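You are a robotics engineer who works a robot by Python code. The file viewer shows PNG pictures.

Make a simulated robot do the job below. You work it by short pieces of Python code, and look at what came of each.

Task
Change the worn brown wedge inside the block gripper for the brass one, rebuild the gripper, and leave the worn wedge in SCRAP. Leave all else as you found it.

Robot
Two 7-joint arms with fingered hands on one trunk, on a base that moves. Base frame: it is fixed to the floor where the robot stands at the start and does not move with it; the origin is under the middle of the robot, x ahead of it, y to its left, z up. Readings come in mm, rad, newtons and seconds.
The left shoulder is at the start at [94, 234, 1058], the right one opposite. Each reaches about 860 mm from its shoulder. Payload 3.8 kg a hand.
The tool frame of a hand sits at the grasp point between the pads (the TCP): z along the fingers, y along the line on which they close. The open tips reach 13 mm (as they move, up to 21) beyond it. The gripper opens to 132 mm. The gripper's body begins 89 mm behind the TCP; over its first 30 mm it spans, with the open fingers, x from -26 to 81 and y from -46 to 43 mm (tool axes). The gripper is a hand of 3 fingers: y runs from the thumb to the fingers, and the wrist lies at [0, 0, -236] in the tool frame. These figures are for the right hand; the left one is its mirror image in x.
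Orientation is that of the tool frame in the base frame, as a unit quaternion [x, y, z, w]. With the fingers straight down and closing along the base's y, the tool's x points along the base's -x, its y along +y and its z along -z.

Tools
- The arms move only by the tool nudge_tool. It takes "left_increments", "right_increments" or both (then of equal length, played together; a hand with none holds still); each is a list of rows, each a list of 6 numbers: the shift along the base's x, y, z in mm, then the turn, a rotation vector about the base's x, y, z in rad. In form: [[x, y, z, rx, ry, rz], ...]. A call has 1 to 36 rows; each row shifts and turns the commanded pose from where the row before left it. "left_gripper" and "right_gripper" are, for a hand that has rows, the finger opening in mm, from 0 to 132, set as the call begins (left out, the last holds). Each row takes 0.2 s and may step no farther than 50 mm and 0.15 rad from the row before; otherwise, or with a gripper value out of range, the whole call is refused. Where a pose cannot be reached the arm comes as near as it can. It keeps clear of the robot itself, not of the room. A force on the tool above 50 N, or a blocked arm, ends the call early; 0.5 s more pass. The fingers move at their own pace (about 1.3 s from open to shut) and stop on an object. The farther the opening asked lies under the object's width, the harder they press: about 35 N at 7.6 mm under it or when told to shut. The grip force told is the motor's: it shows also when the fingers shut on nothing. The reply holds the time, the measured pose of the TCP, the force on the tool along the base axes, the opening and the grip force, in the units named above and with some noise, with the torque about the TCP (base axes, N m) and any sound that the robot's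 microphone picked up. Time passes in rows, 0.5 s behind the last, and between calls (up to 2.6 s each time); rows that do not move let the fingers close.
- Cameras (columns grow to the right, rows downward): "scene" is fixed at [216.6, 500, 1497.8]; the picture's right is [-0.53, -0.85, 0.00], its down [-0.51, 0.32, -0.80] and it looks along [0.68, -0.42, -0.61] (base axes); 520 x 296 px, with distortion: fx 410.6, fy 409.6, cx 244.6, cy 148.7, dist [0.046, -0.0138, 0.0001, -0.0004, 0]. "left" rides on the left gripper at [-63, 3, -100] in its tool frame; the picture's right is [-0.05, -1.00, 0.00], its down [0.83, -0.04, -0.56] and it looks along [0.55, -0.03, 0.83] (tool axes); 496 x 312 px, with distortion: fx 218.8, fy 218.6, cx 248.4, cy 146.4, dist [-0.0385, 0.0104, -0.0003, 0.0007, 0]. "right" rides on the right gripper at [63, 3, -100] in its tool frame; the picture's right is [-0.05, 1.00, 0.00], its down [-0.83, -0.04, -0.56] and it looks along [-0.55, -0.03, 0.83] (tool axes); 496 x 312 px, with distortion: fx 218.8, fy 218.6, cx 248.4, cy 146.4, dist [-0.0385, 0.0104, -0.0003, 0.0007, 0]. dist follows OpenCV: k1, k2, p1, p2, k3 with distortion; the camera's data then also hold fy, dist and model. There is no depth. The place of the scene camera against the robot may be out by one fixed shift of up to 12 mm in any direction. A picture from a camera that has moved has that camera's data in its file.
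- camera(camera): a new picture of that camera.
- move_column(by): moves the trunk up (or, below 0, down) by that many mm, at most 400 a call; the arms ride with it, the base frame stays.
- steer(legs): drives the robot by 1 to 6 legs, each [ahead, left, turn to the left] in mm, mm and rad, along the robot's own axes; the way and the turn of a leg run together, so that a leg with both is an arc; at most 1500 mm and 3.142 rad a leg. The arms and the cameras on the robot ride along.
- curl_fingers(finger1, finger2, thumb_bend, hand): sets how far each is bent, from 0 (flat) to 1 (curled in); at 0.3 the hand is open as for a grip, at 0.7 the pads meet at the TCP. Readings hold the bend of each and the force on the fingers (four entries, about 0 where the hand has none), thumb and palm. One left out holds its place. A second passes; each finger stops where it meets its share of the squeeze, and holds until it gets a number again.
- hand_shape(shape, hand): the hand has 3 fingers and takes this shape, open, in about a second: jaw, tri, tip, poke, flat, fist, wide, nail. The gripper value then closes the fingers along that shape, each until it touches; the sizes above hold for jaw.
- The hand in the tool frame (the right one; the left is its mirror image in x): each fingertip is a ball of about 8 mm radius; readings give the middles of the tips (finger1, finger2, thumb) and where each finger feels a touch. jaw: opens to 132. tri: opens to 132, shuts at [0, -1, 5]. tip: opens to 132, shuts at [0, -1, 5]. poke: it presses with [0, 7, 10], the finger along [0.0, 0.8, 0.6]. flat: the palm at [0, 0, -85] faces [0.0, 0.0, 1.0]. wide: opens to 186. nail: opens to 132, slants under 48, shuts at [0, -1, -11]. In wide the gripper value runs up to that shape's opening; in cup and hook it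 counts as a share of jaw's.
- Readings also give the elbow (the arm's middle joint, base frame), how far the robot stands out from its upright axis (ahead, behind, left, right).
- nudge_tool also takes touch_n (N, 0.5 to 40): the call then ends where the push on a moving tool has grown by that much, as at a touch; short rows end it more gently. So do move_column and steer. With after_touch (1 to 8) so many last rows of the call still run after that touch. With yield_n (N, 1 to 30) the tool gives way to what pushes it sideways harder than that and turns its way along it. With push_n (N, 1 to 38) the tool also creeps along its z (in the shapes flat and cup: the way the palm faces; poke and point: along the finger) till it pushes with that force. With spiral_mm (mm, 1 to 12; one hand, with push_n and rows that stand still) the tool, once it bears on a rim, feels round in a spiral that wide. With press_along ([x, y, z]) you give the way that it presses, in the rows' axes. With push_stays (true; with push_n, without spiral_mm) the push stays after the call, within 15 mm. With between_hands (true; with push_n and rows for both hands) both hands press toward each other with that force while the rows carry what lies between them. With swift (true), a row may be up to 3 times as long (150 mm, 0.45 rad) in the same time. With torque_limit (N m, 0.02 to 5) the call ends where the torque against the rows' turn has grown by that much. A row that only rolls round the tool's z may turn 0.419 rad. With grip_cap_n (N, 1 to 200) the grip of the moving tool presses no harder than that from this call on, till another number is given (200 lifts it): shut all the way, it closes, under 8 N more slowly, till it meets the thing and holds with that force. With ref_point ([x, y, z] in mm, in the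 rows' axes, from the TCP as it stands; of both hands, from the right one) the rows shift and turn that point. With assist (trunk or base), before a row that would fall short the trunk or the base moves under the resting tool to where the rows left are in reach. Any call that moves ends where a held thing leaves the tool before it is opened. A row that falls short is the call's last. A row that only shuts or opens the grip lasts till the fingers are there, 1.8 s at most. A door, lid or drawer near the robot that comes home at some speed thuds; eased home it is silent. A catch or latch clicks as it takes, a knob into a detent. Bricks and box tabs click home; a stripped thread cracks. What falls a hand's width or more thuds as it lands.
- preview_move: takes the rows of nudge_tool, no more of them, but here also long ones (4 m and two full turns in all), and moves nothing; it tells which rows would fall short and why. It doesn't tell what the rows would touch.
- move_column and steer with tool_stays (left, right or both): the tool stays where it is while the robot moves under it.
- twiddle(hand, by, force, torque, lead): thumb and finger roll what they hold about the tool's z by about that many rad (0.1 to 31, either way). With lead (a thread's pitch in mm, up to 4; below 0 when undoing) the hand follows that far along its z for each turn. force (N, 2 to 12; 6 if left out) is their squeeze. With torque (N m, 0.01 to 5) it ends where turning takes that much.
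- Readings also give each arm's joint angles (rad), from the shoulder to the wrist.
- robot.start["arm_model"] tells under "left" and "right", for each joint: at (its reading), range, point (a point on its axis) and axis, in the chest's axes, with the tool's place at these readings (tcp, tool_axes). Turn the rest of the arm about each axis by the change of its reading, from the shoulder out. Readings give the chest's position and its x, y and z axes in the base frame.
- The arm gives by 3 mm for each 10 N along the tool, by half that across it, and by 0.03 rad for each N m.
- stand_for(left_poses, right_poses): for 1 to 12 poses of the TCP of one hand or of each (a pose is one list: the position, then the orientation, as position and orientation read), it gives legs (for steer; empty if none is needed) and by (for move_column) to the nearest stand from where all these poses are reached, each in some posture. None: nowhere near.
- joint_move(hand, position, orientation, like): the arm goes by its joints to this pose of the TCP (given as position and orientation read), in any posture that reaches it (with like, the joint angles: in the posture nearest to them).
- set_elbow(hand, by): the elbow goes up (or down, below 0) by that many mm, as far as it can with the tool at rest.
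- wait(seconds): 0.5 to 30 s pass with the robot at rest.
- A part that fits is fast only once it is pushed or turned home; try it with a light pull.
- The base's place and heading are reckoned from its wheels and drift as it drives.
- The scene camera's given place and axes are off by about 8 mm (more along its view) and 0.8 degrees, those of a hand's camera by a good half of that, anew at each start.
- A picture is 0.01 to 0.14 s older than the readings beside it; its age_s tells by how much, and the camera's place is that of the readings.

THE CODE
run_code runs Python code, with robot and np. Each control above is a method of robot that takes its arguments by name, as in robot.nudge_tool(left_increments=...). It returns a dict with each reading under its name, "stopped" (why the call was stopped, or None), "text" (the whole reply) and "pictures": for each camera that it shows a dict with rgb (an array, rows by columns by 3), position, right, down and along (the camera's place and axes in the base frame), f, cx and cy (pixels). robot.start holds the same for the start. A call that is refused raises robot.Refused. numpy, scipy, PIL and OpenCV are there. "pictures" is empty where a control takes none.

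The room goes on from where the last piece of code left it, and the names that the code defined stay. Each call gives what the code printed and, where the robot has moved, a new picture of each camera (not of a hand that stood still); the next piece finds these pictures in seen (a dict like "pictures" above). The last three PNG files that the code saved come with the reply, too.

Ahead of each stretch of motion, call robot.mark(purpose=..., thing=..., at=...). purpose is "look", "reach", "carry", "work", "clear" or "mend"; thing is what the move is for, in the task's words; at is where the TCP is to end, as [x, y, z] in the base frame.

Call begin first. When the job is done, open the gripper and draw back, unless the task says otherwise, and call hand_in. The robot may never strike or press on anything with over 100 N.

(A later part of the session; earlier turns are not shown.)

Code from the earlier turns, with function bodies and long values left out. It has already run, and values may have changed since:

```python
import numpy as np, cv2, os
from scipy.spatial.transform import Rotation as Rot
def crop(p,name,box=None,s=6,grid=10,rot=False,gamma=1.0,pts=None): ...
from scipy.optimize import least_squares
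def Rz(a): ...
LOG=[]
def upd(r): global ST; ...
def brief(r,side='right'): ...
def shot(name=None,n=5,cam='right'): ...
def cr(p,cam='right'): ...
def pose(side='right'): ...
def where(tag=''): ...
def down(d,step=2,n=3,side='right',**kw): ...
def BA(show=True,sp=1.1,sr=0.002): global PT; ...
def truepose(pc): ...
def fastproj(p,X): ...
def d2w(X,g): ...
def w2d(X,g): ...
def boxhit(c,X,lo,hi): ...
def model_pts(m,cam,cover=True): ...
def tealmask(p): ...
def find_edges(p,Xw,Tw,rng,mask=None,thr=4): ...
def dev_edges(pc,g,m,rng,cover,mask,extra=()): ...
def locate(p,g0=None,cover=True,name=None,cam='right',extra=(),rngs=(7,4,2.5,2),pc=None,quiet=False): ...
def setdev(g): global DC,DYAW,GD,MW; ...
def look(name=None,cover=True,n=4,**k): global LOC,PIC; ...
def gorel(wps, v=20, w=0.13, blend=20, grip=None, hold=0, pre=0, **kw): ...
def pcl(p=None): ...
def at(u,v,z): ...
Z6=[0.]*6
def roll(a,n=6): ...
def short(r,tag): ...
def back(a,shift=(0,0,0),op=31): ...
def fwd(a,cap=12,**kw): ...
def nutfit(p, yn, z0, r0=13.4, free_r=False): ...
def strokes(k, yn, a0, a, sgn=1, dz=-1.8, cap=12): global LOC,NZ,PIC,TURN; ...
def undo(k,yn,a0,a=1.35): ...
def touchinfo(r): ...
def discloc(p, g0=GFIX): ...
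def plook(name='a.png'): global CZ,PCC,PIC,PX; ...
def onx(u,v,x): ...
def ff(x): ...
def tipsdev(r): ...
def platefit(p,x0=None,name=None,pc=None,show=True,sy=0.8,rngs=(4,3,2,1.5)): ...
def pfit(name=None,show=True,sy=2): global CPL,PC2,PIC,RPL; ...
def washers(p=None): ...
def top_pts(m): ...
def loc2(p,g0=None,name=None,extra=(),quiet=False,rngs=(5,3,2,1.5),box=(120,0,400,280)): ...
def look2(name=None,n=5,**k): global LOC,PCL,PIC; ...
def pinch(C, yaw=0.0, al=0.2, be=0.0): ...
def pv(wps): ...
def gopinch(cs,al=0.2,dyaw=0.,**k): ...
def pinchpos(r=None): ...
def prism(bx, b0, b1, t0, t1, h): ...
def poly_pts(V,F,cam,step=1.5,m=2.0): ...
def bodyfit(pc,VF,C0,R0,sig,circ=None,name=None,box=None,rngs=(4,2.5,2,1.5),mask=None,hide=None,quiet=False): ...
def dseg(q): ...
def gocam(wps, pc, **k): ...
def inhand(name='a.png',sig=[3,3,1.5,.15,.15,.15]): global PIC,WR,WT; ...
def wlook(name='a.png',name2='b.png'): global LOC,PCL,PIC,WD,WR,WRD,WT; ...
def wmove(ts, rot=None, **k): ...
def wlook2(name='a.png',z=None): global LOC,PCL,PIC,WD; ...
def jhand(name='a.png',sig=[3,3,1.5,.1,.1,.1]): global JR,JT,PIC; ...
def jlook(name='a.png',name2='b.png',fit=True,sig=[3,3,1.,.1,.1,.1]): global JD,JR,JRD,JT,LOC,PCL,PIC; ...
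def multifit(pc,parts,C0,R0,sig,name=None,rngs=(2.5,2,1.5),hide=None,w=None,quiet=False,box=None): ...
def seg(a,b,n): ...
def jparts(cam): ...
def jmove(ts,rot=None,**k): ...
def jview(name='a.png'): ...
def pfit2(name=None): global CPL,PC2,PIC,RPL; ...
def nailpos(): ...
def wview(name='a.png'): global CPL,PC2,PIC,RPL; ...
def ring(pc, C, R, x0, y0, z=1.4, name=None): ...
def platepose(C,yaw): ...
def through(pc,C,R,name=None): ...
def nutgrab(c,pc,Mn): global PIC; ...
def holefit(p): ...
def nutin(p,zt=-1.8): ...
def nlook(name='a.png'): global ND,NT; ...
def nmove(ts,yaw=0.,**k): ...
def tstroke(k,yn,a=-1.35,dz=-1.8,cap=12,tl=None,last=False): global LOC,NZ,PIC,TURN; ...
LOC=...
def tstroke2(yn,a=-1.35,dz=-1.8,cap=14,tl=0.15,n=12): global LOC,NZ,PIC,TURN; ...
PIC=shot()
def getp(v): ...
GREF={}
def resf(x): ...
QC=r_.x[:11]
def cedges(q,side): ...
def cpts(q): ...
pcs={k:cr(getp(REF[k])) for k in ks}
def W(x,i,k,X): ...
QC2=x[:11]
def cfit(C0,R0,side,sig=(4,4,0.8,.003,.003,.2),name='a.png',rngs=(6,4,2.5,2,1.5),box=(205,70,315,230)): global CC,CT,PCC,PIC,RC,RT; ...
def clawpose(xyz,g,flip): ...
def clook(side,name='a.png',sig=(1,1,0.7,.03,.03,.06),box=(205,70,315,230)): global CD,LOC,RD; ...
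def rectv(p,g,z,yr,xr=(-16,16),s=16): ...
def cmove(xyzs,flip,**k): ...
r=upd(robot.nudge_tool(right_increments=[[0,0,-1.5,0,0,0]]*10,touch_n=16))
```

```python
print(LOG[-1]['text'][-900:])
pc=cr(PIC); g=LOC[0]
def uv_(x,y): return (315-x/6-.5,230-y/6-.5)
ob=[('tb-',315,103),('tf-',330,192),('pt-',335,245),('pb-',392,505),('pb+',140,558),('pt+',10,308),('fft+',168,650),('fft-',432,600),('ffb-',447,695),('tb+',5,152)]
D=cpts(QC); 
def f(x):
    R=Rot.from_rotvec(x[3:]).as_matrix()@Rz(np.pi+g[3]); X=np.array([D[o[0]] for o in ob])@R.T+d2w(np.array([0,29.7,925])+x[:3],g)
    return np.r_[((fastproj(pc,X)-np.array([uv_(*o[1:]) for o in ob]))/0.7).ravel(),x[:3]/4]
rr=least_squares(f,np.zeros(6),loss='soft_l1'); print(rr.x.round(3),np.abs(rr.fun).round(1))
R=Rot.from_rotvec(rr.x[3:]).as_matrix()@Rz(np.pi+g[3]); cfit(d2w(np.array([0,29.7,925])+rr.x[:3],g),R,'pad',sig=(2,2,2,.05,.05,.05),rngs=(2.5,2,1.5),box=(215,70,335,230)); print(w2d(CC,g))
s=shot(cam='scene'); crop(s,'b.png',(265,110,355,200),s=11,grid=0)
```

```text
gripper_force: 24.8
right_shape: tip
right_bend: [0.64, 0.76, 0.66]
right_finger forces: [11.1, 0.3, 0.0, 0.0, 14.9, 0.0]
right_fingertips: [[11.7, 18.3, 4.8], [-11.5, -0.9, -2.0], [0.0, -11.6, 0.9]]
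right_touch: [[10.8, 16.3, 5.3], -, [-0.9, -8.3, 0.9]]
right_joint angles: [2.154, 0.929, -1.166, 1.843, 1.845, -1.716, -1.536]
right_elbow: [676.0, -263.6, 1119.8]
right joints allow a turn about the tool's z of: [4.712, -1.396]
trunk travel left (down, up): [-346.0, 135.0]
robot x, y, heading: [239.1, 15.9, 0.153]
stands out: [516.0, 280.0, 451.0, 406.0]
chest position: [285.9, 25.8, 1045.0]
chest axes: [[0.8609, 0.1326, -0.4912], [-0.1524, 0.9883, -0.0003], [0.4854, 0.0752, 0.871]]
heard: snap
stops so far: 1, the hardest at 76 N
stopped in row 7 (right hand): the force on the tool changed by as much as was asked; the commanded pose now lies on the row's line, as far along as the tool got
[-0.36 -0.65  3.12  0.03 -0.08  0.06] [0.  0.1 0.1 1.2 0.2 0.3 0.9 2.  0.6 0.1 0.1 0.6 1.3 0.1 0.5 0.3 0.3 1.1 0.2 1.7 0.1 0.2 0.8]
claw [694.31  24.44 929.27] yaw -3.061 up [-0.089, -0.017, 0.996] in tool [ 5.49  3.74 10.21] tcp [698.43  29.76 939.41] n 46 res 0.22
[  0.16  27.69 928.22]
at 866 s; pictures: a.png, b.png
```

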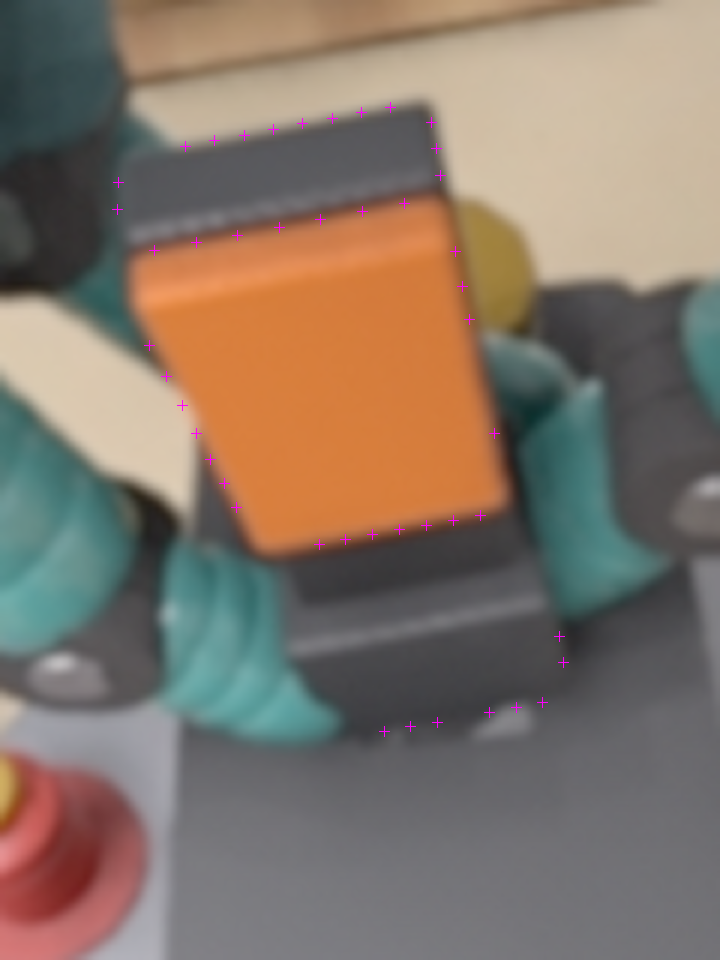

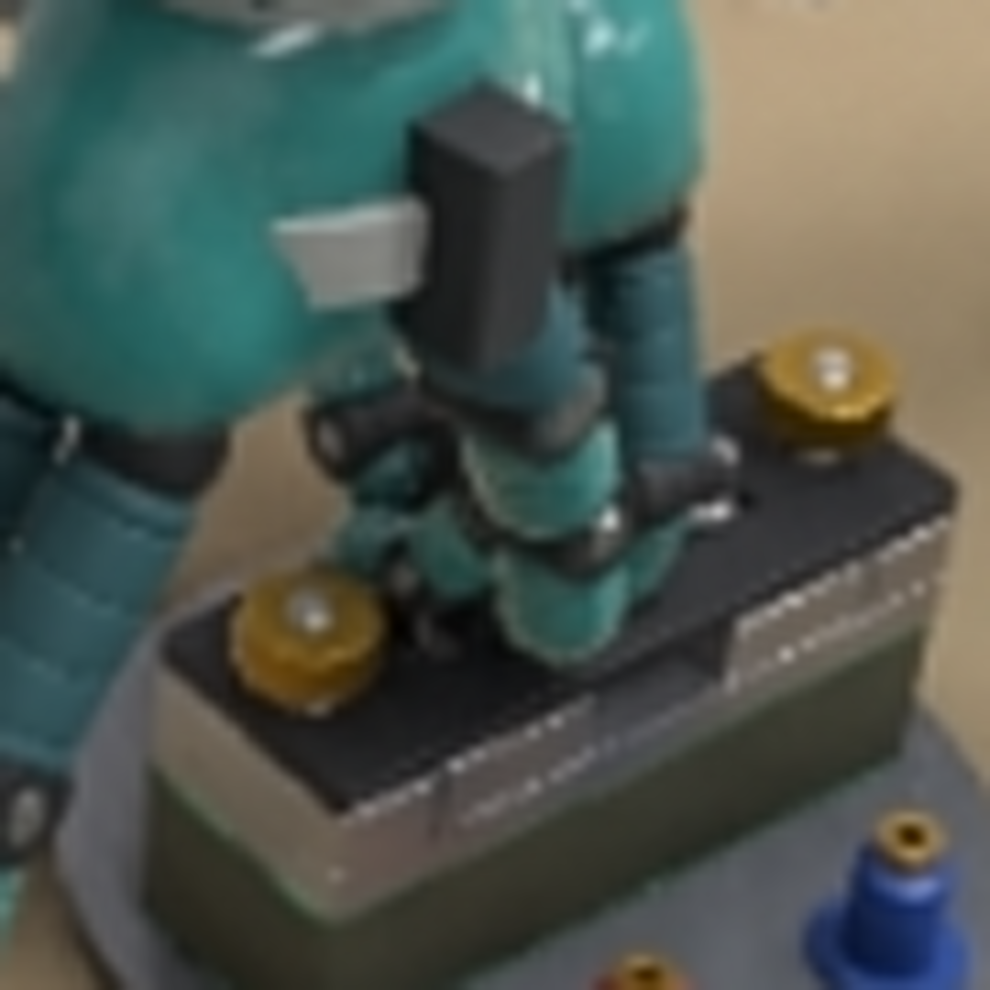

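```python
robot.mark(purpose='mend',thing='left claw',at=[693,30,941])
r=upd(robot.nudge_tool(right_increments=[Z6]*4,right_gripper=42)); brief(r); print(r['right_fingertips'])
look(None); g=LOC[0]
cfit(d2w(np.array([0,29.7,925.]),g),Rz(np.pi+g[3]),'pad',sig=(2,3,2,.05,.05,.05),rngs=(5,3,2,1.5),box=(215,70,335,230)); print(w2d(CC,g))
```

```text
t 869.0 stop None pos [698.1  31.5 938.9] yaw,ry,rx [1.551, 0.027, 0.01] F [-0.3, -0.5, 0.3] Tq [0.0, -0.01, 0.01] w 41.7 gf 0.1 ff [0.0, 0.0, 0.1, 0.0, 0.1, 0.1]
   >> right joints allow a turn about the tool's z of: [4.712, -1.396]
   >> stops so far: 1, the hardest at 76 N
[[12.2, 30.0, 5.2], [-11.8, 29.1, 5.3], [0.0, -30.5, 3.7]]
device [695.578, -2.997, 1.67, 0.029] n [32, 37, 3, 0] med res 0.11 | TCP in device [  5.91  33.1  938.81] rot [0.01, 0.027, -0.05]
claw [694.2   24.77 927.8 ] yaw -3.065 up [0.001, 0.0, 1.0] in tool [ 5.75  5.86 12.79] tcp [700.52  30.26 940.48] n 54 res 0.11
[ -0.57  27.79 926.13]
at 869 s; pictures: scene, right, a.png
```

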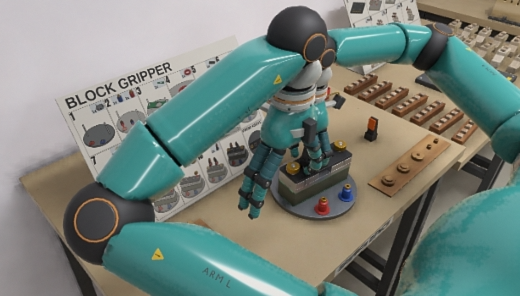

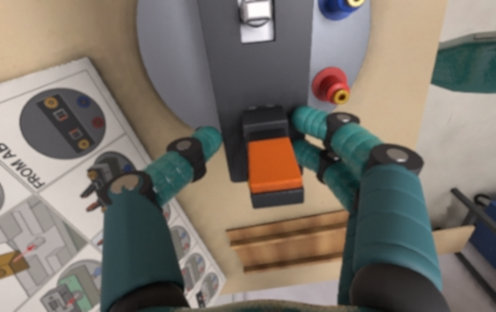

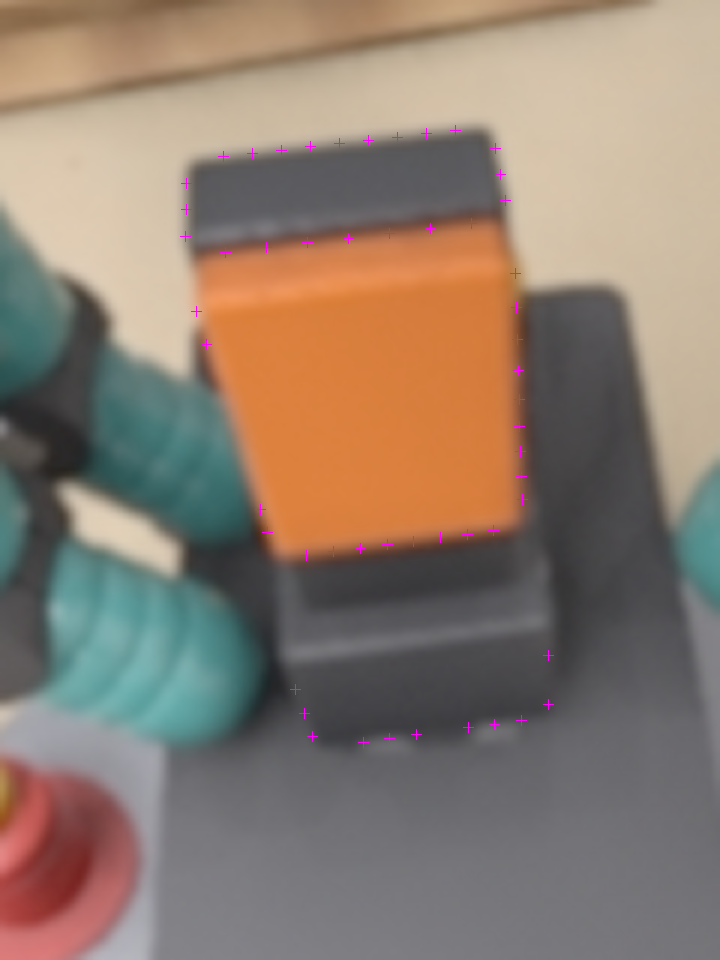

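```python
r=gorel([((-0.4,28.1,940.5),0.025)],v=4,touch_n=3)
look(None); g=LOC[0]
cfit(d2w(np.array([0,28.5,925.3]),g),Rz(np.pi+g[3]+0.03),'pad',sig=(2,3,2,.05,.05,.05),rngs=(4,3,2,1.5),box=(205,70,315,230)); print(w2d(CC,g),'yaw rel',np.arctan2(RC[1,0],RC[0,0])+np.pi-g[3])
gg=GREF['clawL'][0]
C_,R_=multifit(pcs['clawL'],lambda cam:cedges(QC2,'pad'),d2w(np.array([0,29.3,925.3]),gg),Rz(np.pi+gg[3]),(2,3,2,.05,.05,.05),rngs=(4,3,2,1.5),quiet=True); print('ref',w2d(C_,gg),np.arctan2(R_[1,0],R_[0,0])+np.pi-gg[3],R_[:,2])
```

```text
t 870.2 stop None pos [686.8  24.5 939.1] yaw,ry,rx [1.633, 0.01, -0.007] F [0.4, 0.4, 0.2] Tq [0.01, 0.0, -0.02] w 41.7 gf 0.1 ff [0.0, 0.0, 0.0, 0.1, 0.0, 0.0]
   >> right joints allow a turn about the tool's z of: [4.712, -1.396]
   >> stops so far: 1, the hardest at 76 N
device [696.058, -3.327, -0.396, 0.024] n [34, 41, 2, 0] med res 0.13 | TCP in device [ -5.51  26.28 938.61] rot [-0.009, 0.009, 0.036]
claw [694.99  24.77 925.37] yaw -3.063 up [-0.007, 0.002, 1.0] in tool [-1.76 -5.32 12.78] tcp [689.9   22.81 938.21] n 59 res 0.10
[ -0.38  28.11 925.77] yaw rel 0.05409251170344128
ref [  0.02  29.32 925.14] 0.014975591868319732 [-0.02 -0.    1.  ]
at 870 s; pictures: scene, right, a.png
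```

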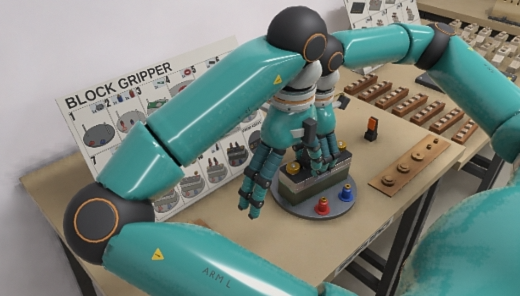

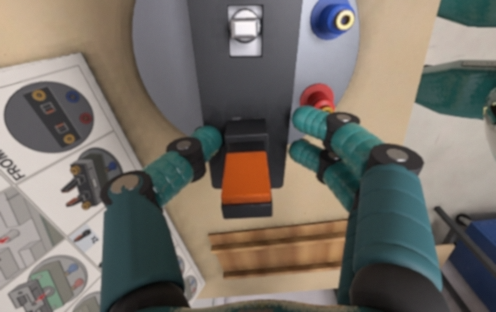

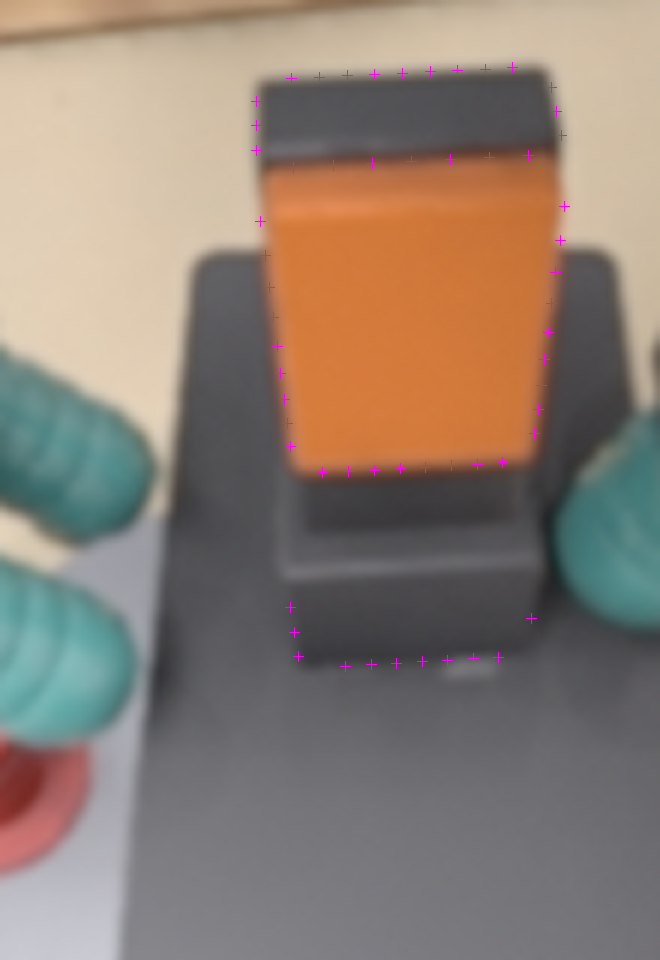

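```python
r=gorel([((-0.6,28.1,940.3),0.04)],v=3,touch_n=3)
look(None); g=LOC[0]
cfit(d2w(np.array([-0.4,28.1,925.6]),g),Rz(np.pi+g[3]+0.05),'pad',sig=(2,3,2,.05,.05,.05),rngs=(3,2,1.5),box=(205,70,315,230)); print(w2d(CC,g),'yaw rel',np.arctan2(RC[1,0],RC[0,0])+np.pi-g[3])
```

```text
t 871.3 stop None pos [691.1  26.  938.8] yaw,ry,rx [1.637, 0.004, 0.004] F [0.8, -0.8, -0.1] Tq [-0.02, -0.04, 0.0] w 41.7 gf 0.0 ff [0.0, 0.1, 0.0, 0.0, 0.0, 0.0]
   >> right joints allow a turn about the tool's z of: [4.712, -1.396]
   >> stops so far: 1, the hardest at 76 N
device [695.054, -2.563, 0.403, 0.026] n [32, 39, 2, 0] med res 0.12 | TCP in device [ -1.49  27.42 939.49] rot [0.002, 0.002, 0.04]
claw [693.94  25.44 926.13] yaw -3.065 up [-0.006, 0.006, 1.0] in tool [-0.53 -1.14 13.77] tcp [692.87  24.81 939.9 ] n 61 res 0.15
[ -0.4   28.02 925.72] yaw rel 0.050927743207546367
at 871 s; pictures: scene, right, a.png
```

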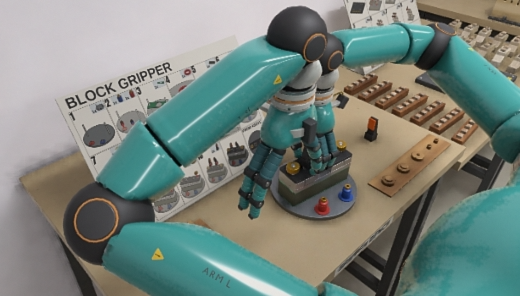

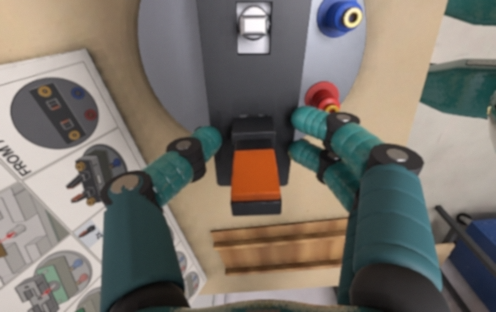

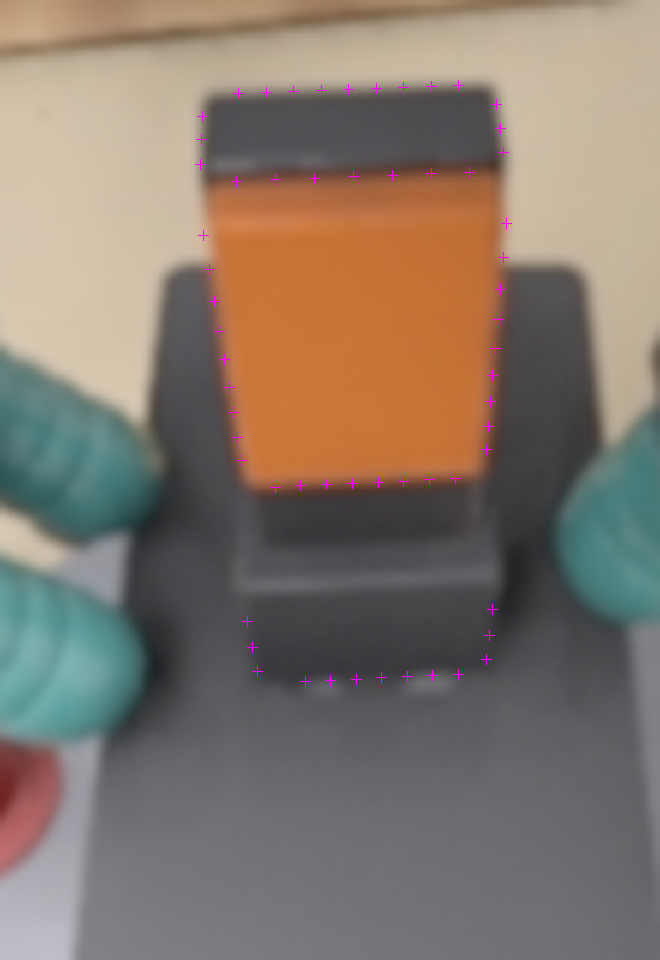

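```python
r=upd(robot.nudge_tool(right_increments=[[0.6,0.3,0.3,0,0,0]]+[Z6]*8,right_gripper=0,grip_cap_n=12)); brief(r); print(r['right_fingertips'],r.get('right_touch'),r.get('right_mean force'))
look(None); g=LOC[0]
cfit(d2w(np.array([-0.4,28.1,925.6]),g),Rz(np.pi+g[3]+0.05),'pad',sig=(2,3,2,.05,.05,.05),rngs=(3,2,1.5),box=(205,70,315,230),name='b.png'); print(w2d(CC,g),'yaw rel',np.arctan2(RC[1,0],RC[0,0])+np.pi-g[3])
if min(r['right_finger forces'][:2])>2:
    robot.mark(purpose='work',thing='left claw',at=[692,26,941])
    r=upd(robot.nudge_tool(right_increments=[[0,0,1,0,0,0]]*6,touch_n=3.5)); brief(r); print(r['right_fingertips'])
    look(None); g=LOC[0]
    cfit(CC,RC,'pad',sig=(2,3,3,.05,.05,.05),rngs=(5,3,2,1.5),box=(205,70,315,230)); print(w2d(CC,g),'yaw rel',np.arctan2(RC[1,0],RC[0,0])+np.pi-g[3])
```

```text
t 874.3 stop None pos [691.6  26.4 938.7] yaw,ry,rx [1.637, 0.003, 0.003] F [1.3, -1.2, -0.1] Tq [0.0, 0.0, 0.03] w 18.4 gf 12.1 ff [5.3, 5.5, 0.1, 0.0, 12.0, 0.0]
   >> right joints allow a turn about the tool's z of: [4.712, -1.396]
   >> stops so far: 1, the hardest at 76 N
[[12.5, 17.6, 4.6], [-11.8, 17.0, 4.8], [-0.1, -16.9, 3.9]] [[10.0, 12.1, 4.8], [-10.6, 11.6, 5.6], [-0.7, -11.8, 4.0]] [0.91, -0.04, -0.08]
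device [695.139, -2.569, 0.309, 0.024] n [37, 34, 1, 0] med res 0.11 | TCP in device [ -1.11  27.78 939.46] rot [0.001, 0.002, 0.042]
claw [693.32  25.64 926.33] yaw -3.108 up [-0.003, 0.002, 1.0] in tool [-0.45 -0.02 13.44] tcp [693.36  25.18 939.77] n 50 res 0.18
[ -1.14  28.25 926.02] yaw rel 0.009414595099957832
t 875.8 stop None pos [692.2  27.1 946.6] yaw,ry,rx [1.637, 0.002, 0.004] F [0.2, -1.0, -0.2] Tq [-0.01, -0.02, 0.01] w 18.4 gf 12.4 ff [5.5, 5.8, 0.0, 0.1, 11.4, 0.1]
   >> right joints allow a turn about the tool's z of: [4.712, -1.396]
   >> stops so far: 1, the hardest at 76 N
[[12.5, 17.6, 4.6], [-11.8, 17.0, 4.8], [-0.1, -16.9, 3.9]]
device [695.114, -3.481, 0.041, 0.027] n [37, 32, 2, 0] med res 0.09 | TCP in device [ -0.62  28.47 945.99] rot [0.002, 0.002, 0.04]
claw [694.04  23.65 928.77] yaw -3.129 up [-0.011, -0.042, 0.999] in tool [ 1.36 -0.25 17.25] tcp [693.73  24.96 946.03] n 33 res 0.19
[ -0.35  27.15 928.73] yaw rel -0.013772937423232722
at 876 s; pictures: scene, right, b.png, a.png
```

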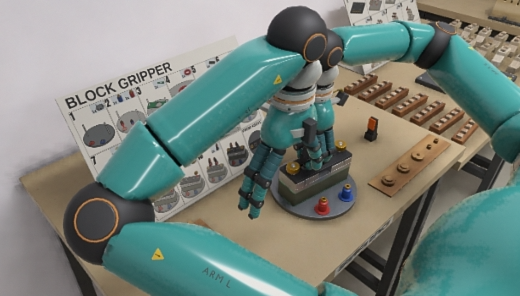

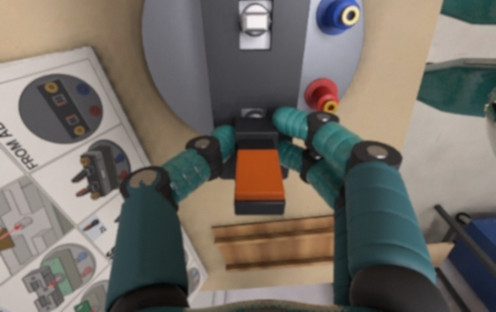

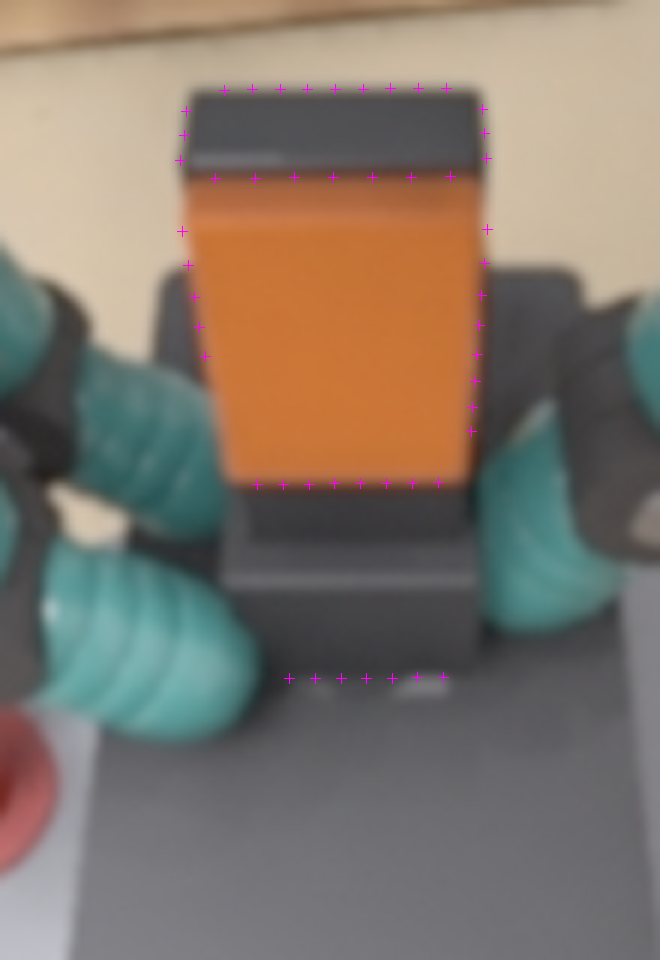

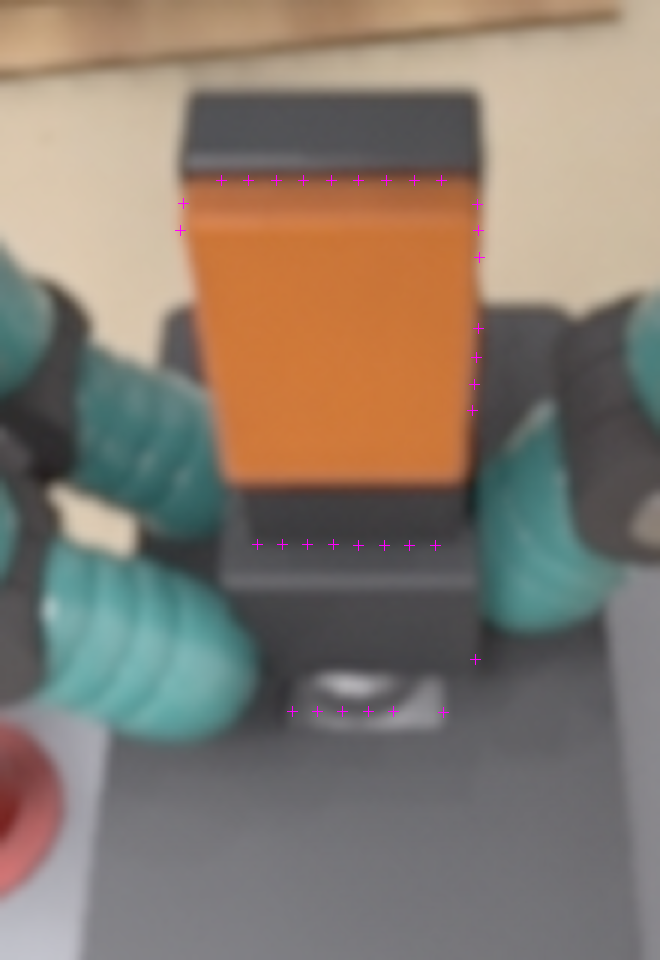

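```python
robot.mark(purpose='mend',thing='left claw',at=[693,28,960])
CT=np.array([-0.45,-0.02,13.44]); RT=truepose(PCC)[1].T@Rz(np.pi+LOC[0][3]+0.01)
r=upd(robot.nudge_tool(right_increments=[[0,1.2,1,0,0,0],[0,0,4,0,0,0],[0,0,5,0,0,0],[0,0,4,0,0,0]],right_gripper=0,grip_cap_n=20)); brief(r); print(r['right_fingertips'],r.get('right_touch'))
clook('pad',sig=(0.7,0.4,0.7,.03,.03,.06))
rectv(PIC,LOC[0],925,(14,46)).save('b.png')
```

```text
t 877.0 stop None pos [691.5  27.4 960.1] yaw,ry,rx [1.637, 0.004, 0.004] F [-0.1, 0.8, -0.4] Tq [-0.02, -0.03, 0.0] w 18.5 gf 19.8 ff [9.3, 9.8, 0.0, 0.0, 19.1, 0.0]
   >> right joints allow a turn about the tool's z of: [4.887, -1.396]
   >> stops so far: 1, the hardest at 76 N
[[12.5, 17.6, 4.6], [-11.8, 17.0, 4.8], [-0.1, -16.9, 3.9]] [[10.5, 13.4, 4.8], [-11.5, 11.6, 5.2], [0.1, -12.1, 4.8]]
claw [695.11  28.56 947.25] yaw -3.114 up [-0.024, 0.001, 1.0] in tool [-0.71 -0.14 13.55] tcp [695.06  27.82 960.8 ] n 50 res 0.18
device [695.821, -1.834, 0.789, 0.028] n [36, 35, 2, 0] med res 0.11 | TCP in device [  0.07  29.66 960.01] rot [0.002, 0.003, 0.038]
   claw in device [  0.14  30.4  946.46] yaw -0.000 up [-0.024, 0.002, 1.0]
at 877 s; pictures: scene, right, a.png, b.png
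```

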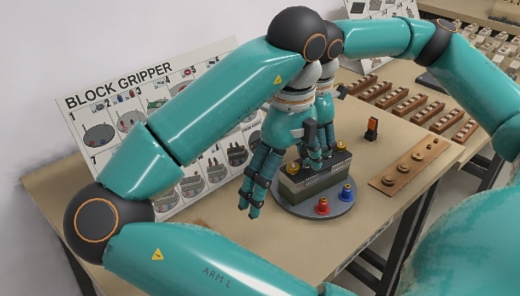

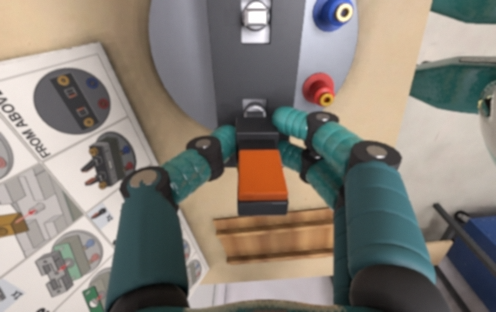

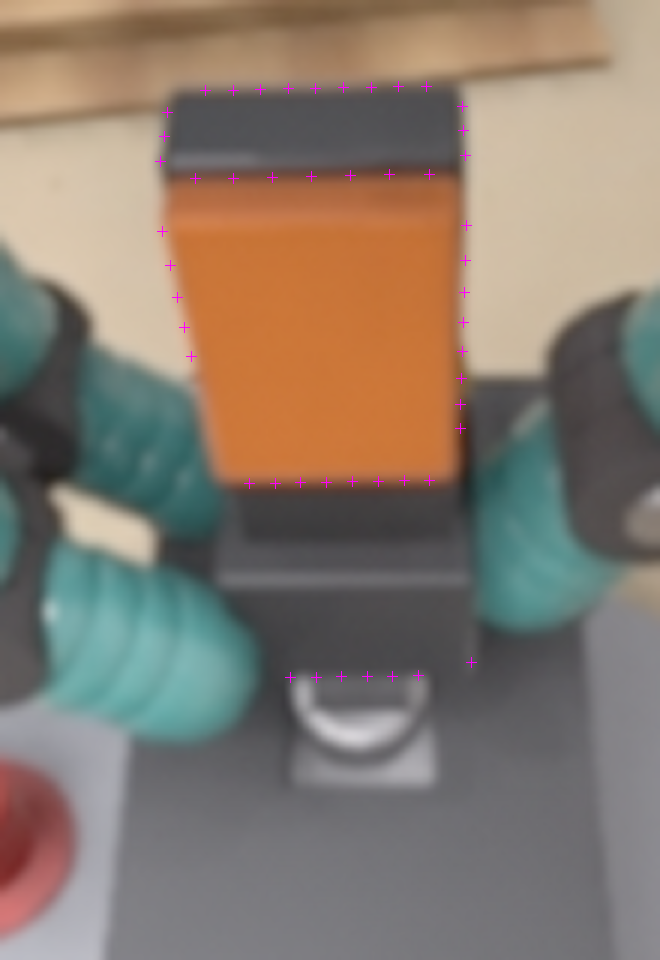

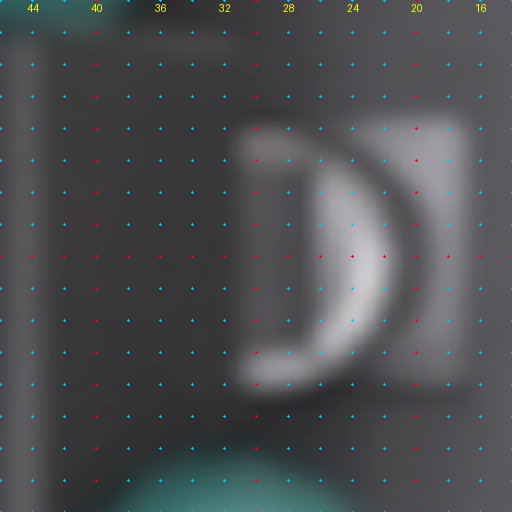

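```python
r=cmove([(0,29.3,942),(0,29.3,925.0)],True,v=2.5,blend=1,touch_n=4)
clook('pad',sig=(0.7,0.4,0.7,.03,.03,.06)); print(r['right_fingertips'],r.get('right_touch'))
```

```text
t 879.5 stop None pos [692.1  25.6 938.5] yaw,ry,rx [1.637, 0.019, 0.004] F [0.8, -0.2, 1.7] Tq [-0.02, 0.01, 0.0] w 18.5 gf 20.0 ff [9.2, 10.1, 0.1, 0.0, 19.5, 0.0]
   >> right joints allow a turn about the tool's z of: [5.061, -1.396]
   >> stops so far: 1, the hardest at 76 N
claw [694.28  26.46 925.54] yaw -3.118 up [0.007, 0.001, 1.0] in tool [-0.75  0.69 13.45] tcp [695.3   25.71 938.97] n 51 res 0.22
device [696.004, -2.313, 0.134, 0.025] n [37, 34, 2, 0] med res 0.11 | TCP in device [  0.    28.03 938.84] rot [0.004, 0.021, 0.041]
   claw in device [ -1.    28.81 925.41] yaw -0.001 up [0.007, 0.001, 1.0]
[[12.5, 17.6, 4.6], [-11.8, 17.0, 4.8], [-0.1, -16.9, 3.9]] [[9.6, 13.2, 5.5], [-12.2, 12.0, 5.7], [0.2, -11.9, 4.3]]
at 880 s; pictures: scene, right, a.png
```

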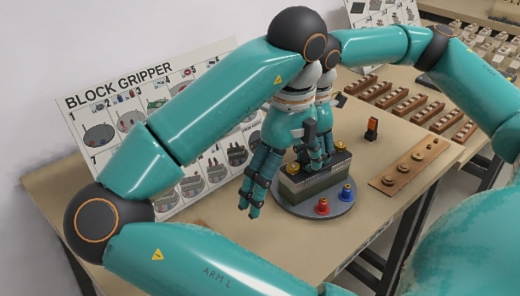

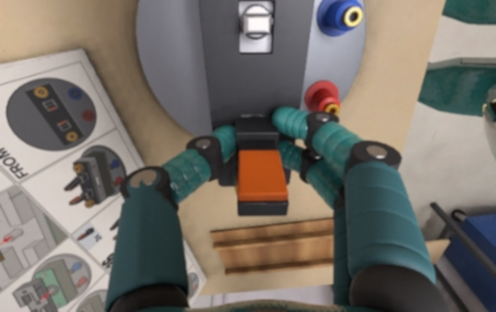

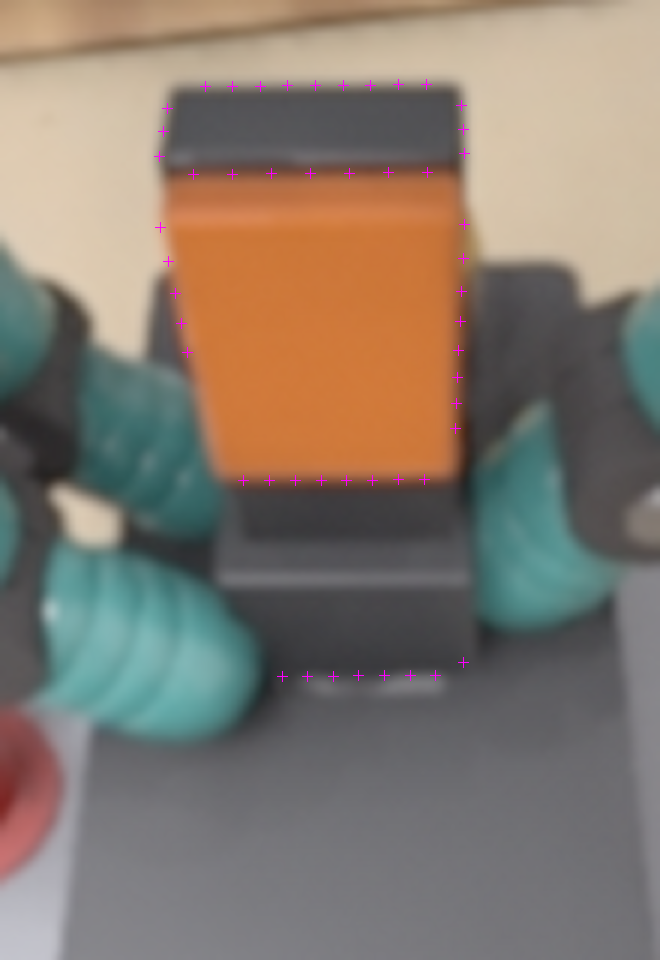

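```python
robot.mark(purpose='work',thing='left claw',at=[692,26,938])
def press(nmax=5,step=2.5,fmax=17,dy=0):
    for i in range(nmax):
        r=upd(robot.nudge_tool(right_increments=[[0,dy/2,-step/2,0,0,0]]*2)); 
        print(r['right_position'],r['right_wrist_force'],r['right_finger forces'],r['right_fingertips'],[l for l in r['text'].split('\n') if 'heard' in l],r['stopped'])
        t=np.array(r['right_fingertips'])
        if 'heard' in r['text'] or r['stopped'] or r['right_wrist_force'][2]>fmax or abs(t[0,1]-t[1,1])>2.5: break
    return r
r=press()
clook('pad',sig=(0.7,0.4,0.7,.03,.03,.06))
```

```text
[695.0, 25.2, 936.6] [6.1, -3.1, 8.4] [0.1, 0.0, 0.0, 0.0, 0.1, 0.1] [[12.2, 0.0, -1.3], [-11.8, 17.0, 4.8], [-0.1, -11.7, 2.5]] ['heard: snap'] None
claw [695.7   25.16 923.25] yaw -3.103 up [-0.005, 0.017, 1.0] in tool [-0.42  0.44 14.94] tcp [696.47  24.71 938.18] n 19 res 0.15
device [694.891, -2.954, 1.656, 0.021] n [36, 32, 2, 0] med res 0.16 | TCP in device [  2.16  27.63 936.52] rot [0.005, 0.02, 0.044]
   claw in device [  1.41  28.09 921.59] yaw 0.018 up [-0.005, 0.017, 1.0]
at 882 s; pictures: scene, right, a.png
```

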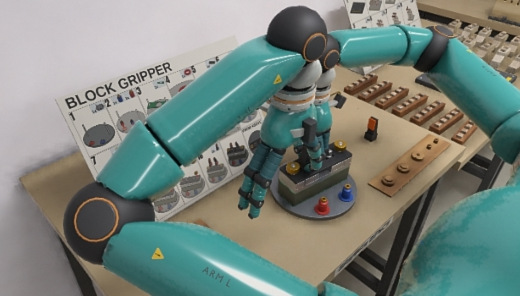

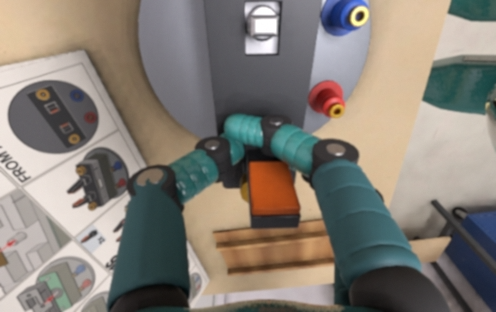

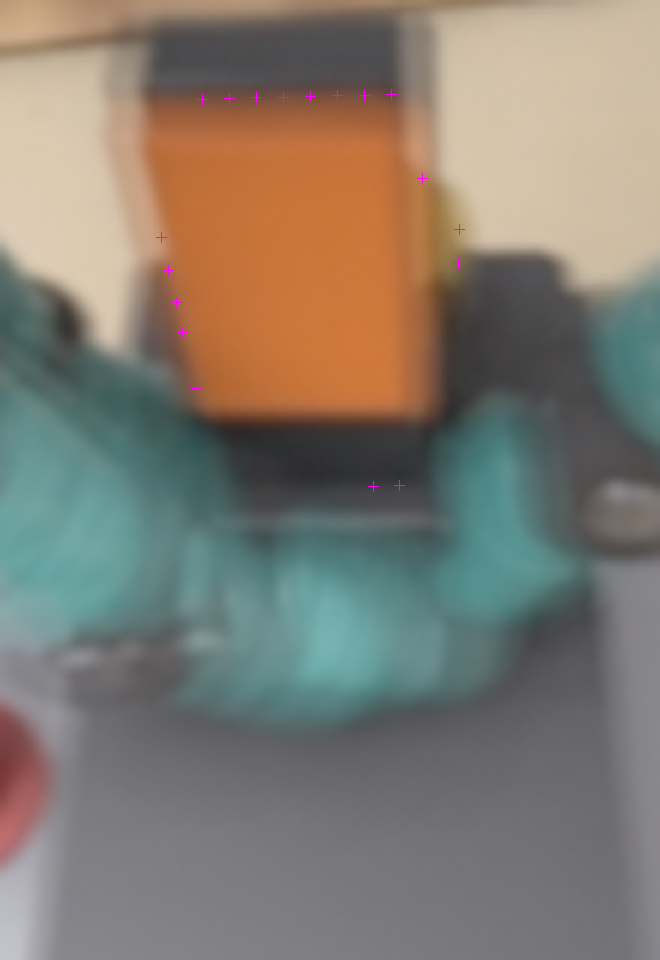

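```python
look(None); g=LOC[0]
crop(PIC,'b.png',(205,80,325,240),s=6,rot=True,gamma=0.65,grid=0)
cfit(d2w(np.array([0,30.5,926]),g),Rot.from_rotvec([0,-0.05,0]).as_matrix()@Rz(np.pi+g[3]),'pad',sig=(2,3,2,.08,.08,.08),rngs=(8,5,3,2,1.5),box=(205,80,325,240)); print(w2d(CC,g),'yaw rel',np.arctan2(RC[1,0],RC[0,0])+np.pi-g[3])
r=robot.camera(camera='right'); print([ (k,r[k]) for k in r if k.startswith('right_')])
```

```text
device [695.61, -3.289, 0.626, 0.024] n [36, 37, 2, 0] med res 0.12 | TCP in device [  3.17  27.57 936.62] rot [0.013, 0.025, 0.035]
claw [691.2   30.89 925.47] yaw -3.089 up [0.012, -0.003, 1.0] in tool [-6.5   5.42 11.92] tcp [697.32  24.6  937.16] n 42 res 0.20
[ -3.57  34.28 924.84] yaw rel 0.028006524618829607
[]
at 887 s; pictures: b.png, a.png
```

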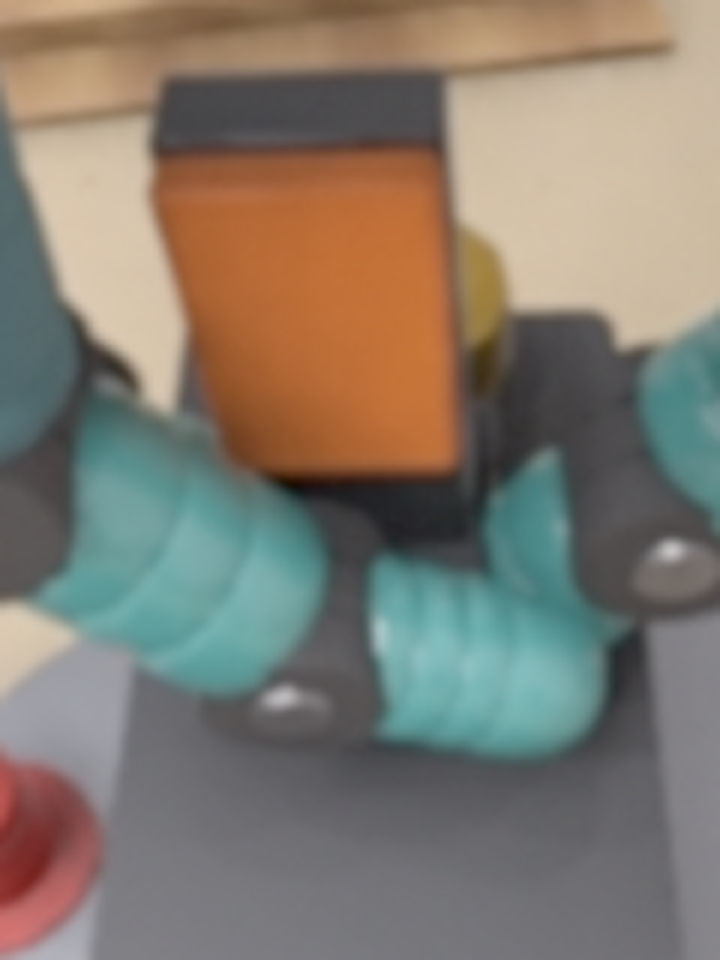

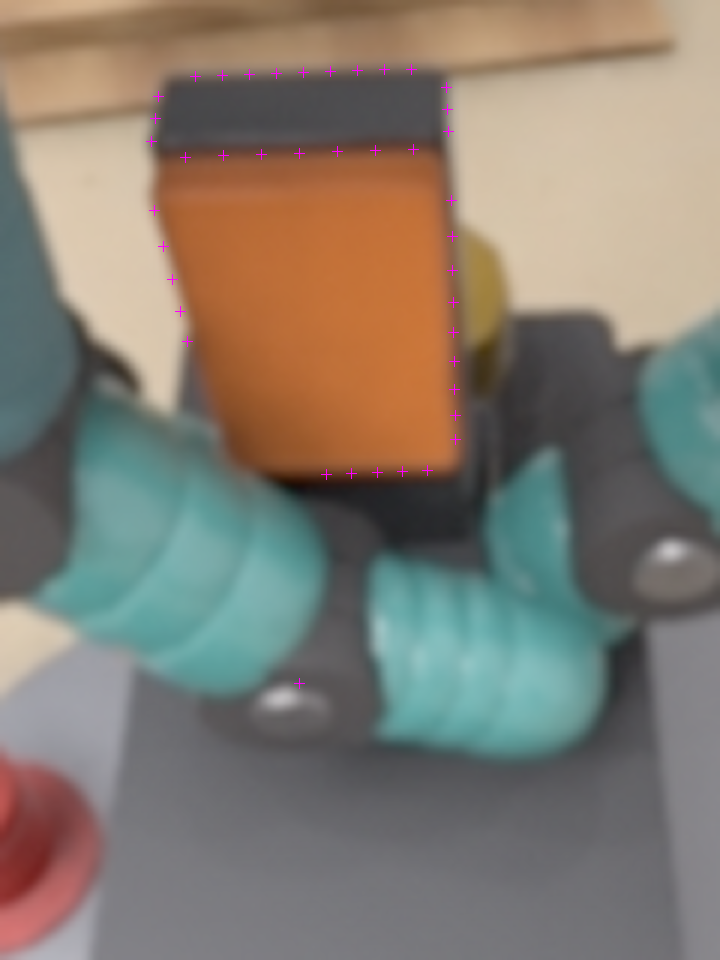

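```python
r=upd(robot.nudge_tool(right_increments=[Z6]*3+[[0,0,1,0,0,0]]*2,right_gripper=42)); brief(r); print(r['right_fingertips'])
look(None); g=LOC[0]
cfit(d2w(np.array([0,33,925.]),g),Rz(np.pi+g[3]),'pad',sig=(2,3,2,.05,.05,.05),rngs=(7,5,3,2,1.5),box=(205,80,325,240)); print(w2d(CC,g),'yaw rel',np.arctan2(RC[1,0],RC[0,0])+np.pi-g[3])
```

```text
t 893.4 stop None pos [692.8  26.8 937.3] yaw,ry,rx [1.636, 0.027, 0.003] F [-0.7, -0.1, 0.3] Tq [-0.03, -0.03, 0.01] w 42.1 gf 0.2 ff [0.0, 0.1, 0.1, 0.0, 0.0, 0.0]
   >> right joints allow a turn about the tool's z of: [4.712, -1.396]
   >> heard: pop
   >> stops so far: 1, the hardest at 76 N
[[11.9, 28.6, 4.7], [-11.6, 29.8, 5.0], [0.7, -30.2, 4.1]]
device [696.338, -3.907, 1.348, 0.024] n [32, 38, 2, 0] med res 0.11 | TCP in device [  1.16  27.58 936.88] rot [0.004, 0.029, 0.04]
claw [694.3   30.23 927.14] yaw -3.122 up [0.006, 0.001, 1.0] in tool [-6.58  1.77 11.16] tcp [696.82  23.73 938.21] n 61 res 0.31
[ -1.2   34.17 925.79] yaw rel -0.004751535716053367
at 894 s; pictures: scene, right, a.png
```

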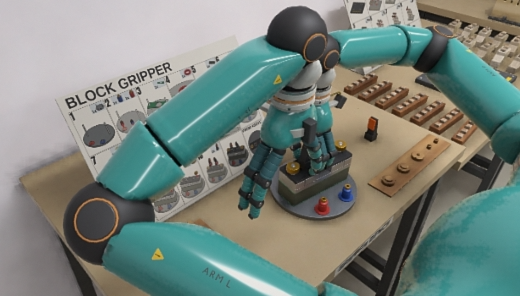

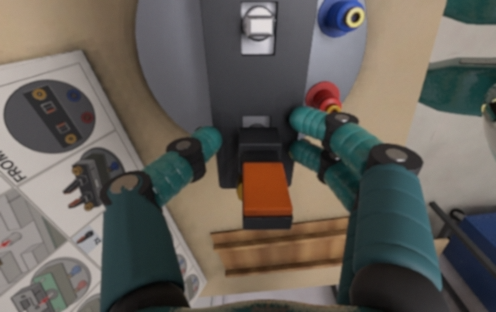

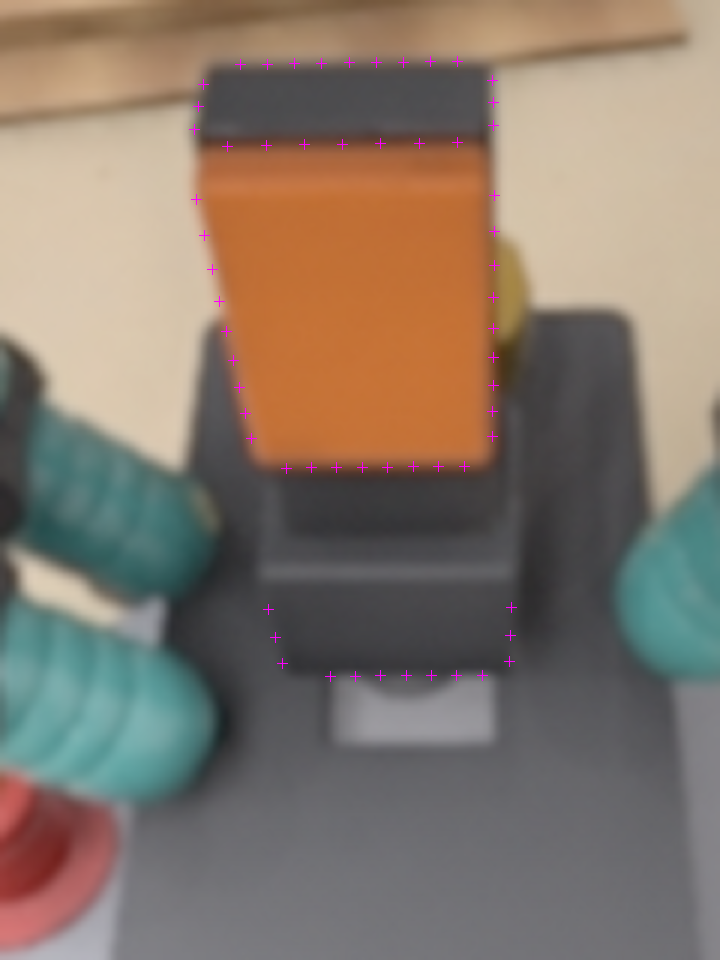

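```python
robot.mark(purpose='mend',thing='left claw',at=[691,33,941])
def cfree(side,C0,rngs=(4,3,2,1.5),name='a.png',yaw=0.):
    look(None); g=LOC[0]; fl=np.pi if side=='pad' else 0
    cfit(d2w(np.array(C0,float),g),Rz(fl+g[3]+yaw),side,sig=(2,3,2,.05,.05,.05),rngs=rngs,box=(205,80,325,240),name=name)
    a=(np.arctan2(RC[1,0],RC[0,0])-fl-g[3]+np.pi)%(2*np.pi)-np.pi
    print('   claw in device',w2d(CC,g),'yaw rel %.3f'%a); return w2d(CC,g)
r=gorel([((-0.8,33.9,940.3),0.01)],v=3,touch_n=3)
c_=cfree('pad',(-1.2,34.2,925.8))
```

```text
t 895.1 stop None pos [690.1  31.4 942.9] yaw,ry,rx [1.608, -0.001, 0.004] F [0.4, -0.3, 0.2] Tq [-0.02, 0.03, -0.02] w 42.1 gf 0.1 ff [0.0, 0.0, 0.0, 0.0, 0.0, 0.0]
   >> right joints allow a turn about the tool's z of: [4.712, -1.396]
   >> stops so far: 1, the hardest at 76 N
device [695.619, -2.199, 1.219, 0.023] n [32, 36, 2, 0] med res 0.12 | TCP in device [ -1.79  34.11 941.74] rot [0.001, -0.001, 0.014]
claw [694.09  31.49 926.84] yaw -3.137 up [-0.003, 0.006, 1.0] in tool [ 0.42 -1.03 16.13] tcp [693.04  31.86 942.96] n 60 res 0.16
   claw in device [ -0.74  33.72 925.62] yaw rel -0.019
at 895 s; pictures: scene, right, a.png
```

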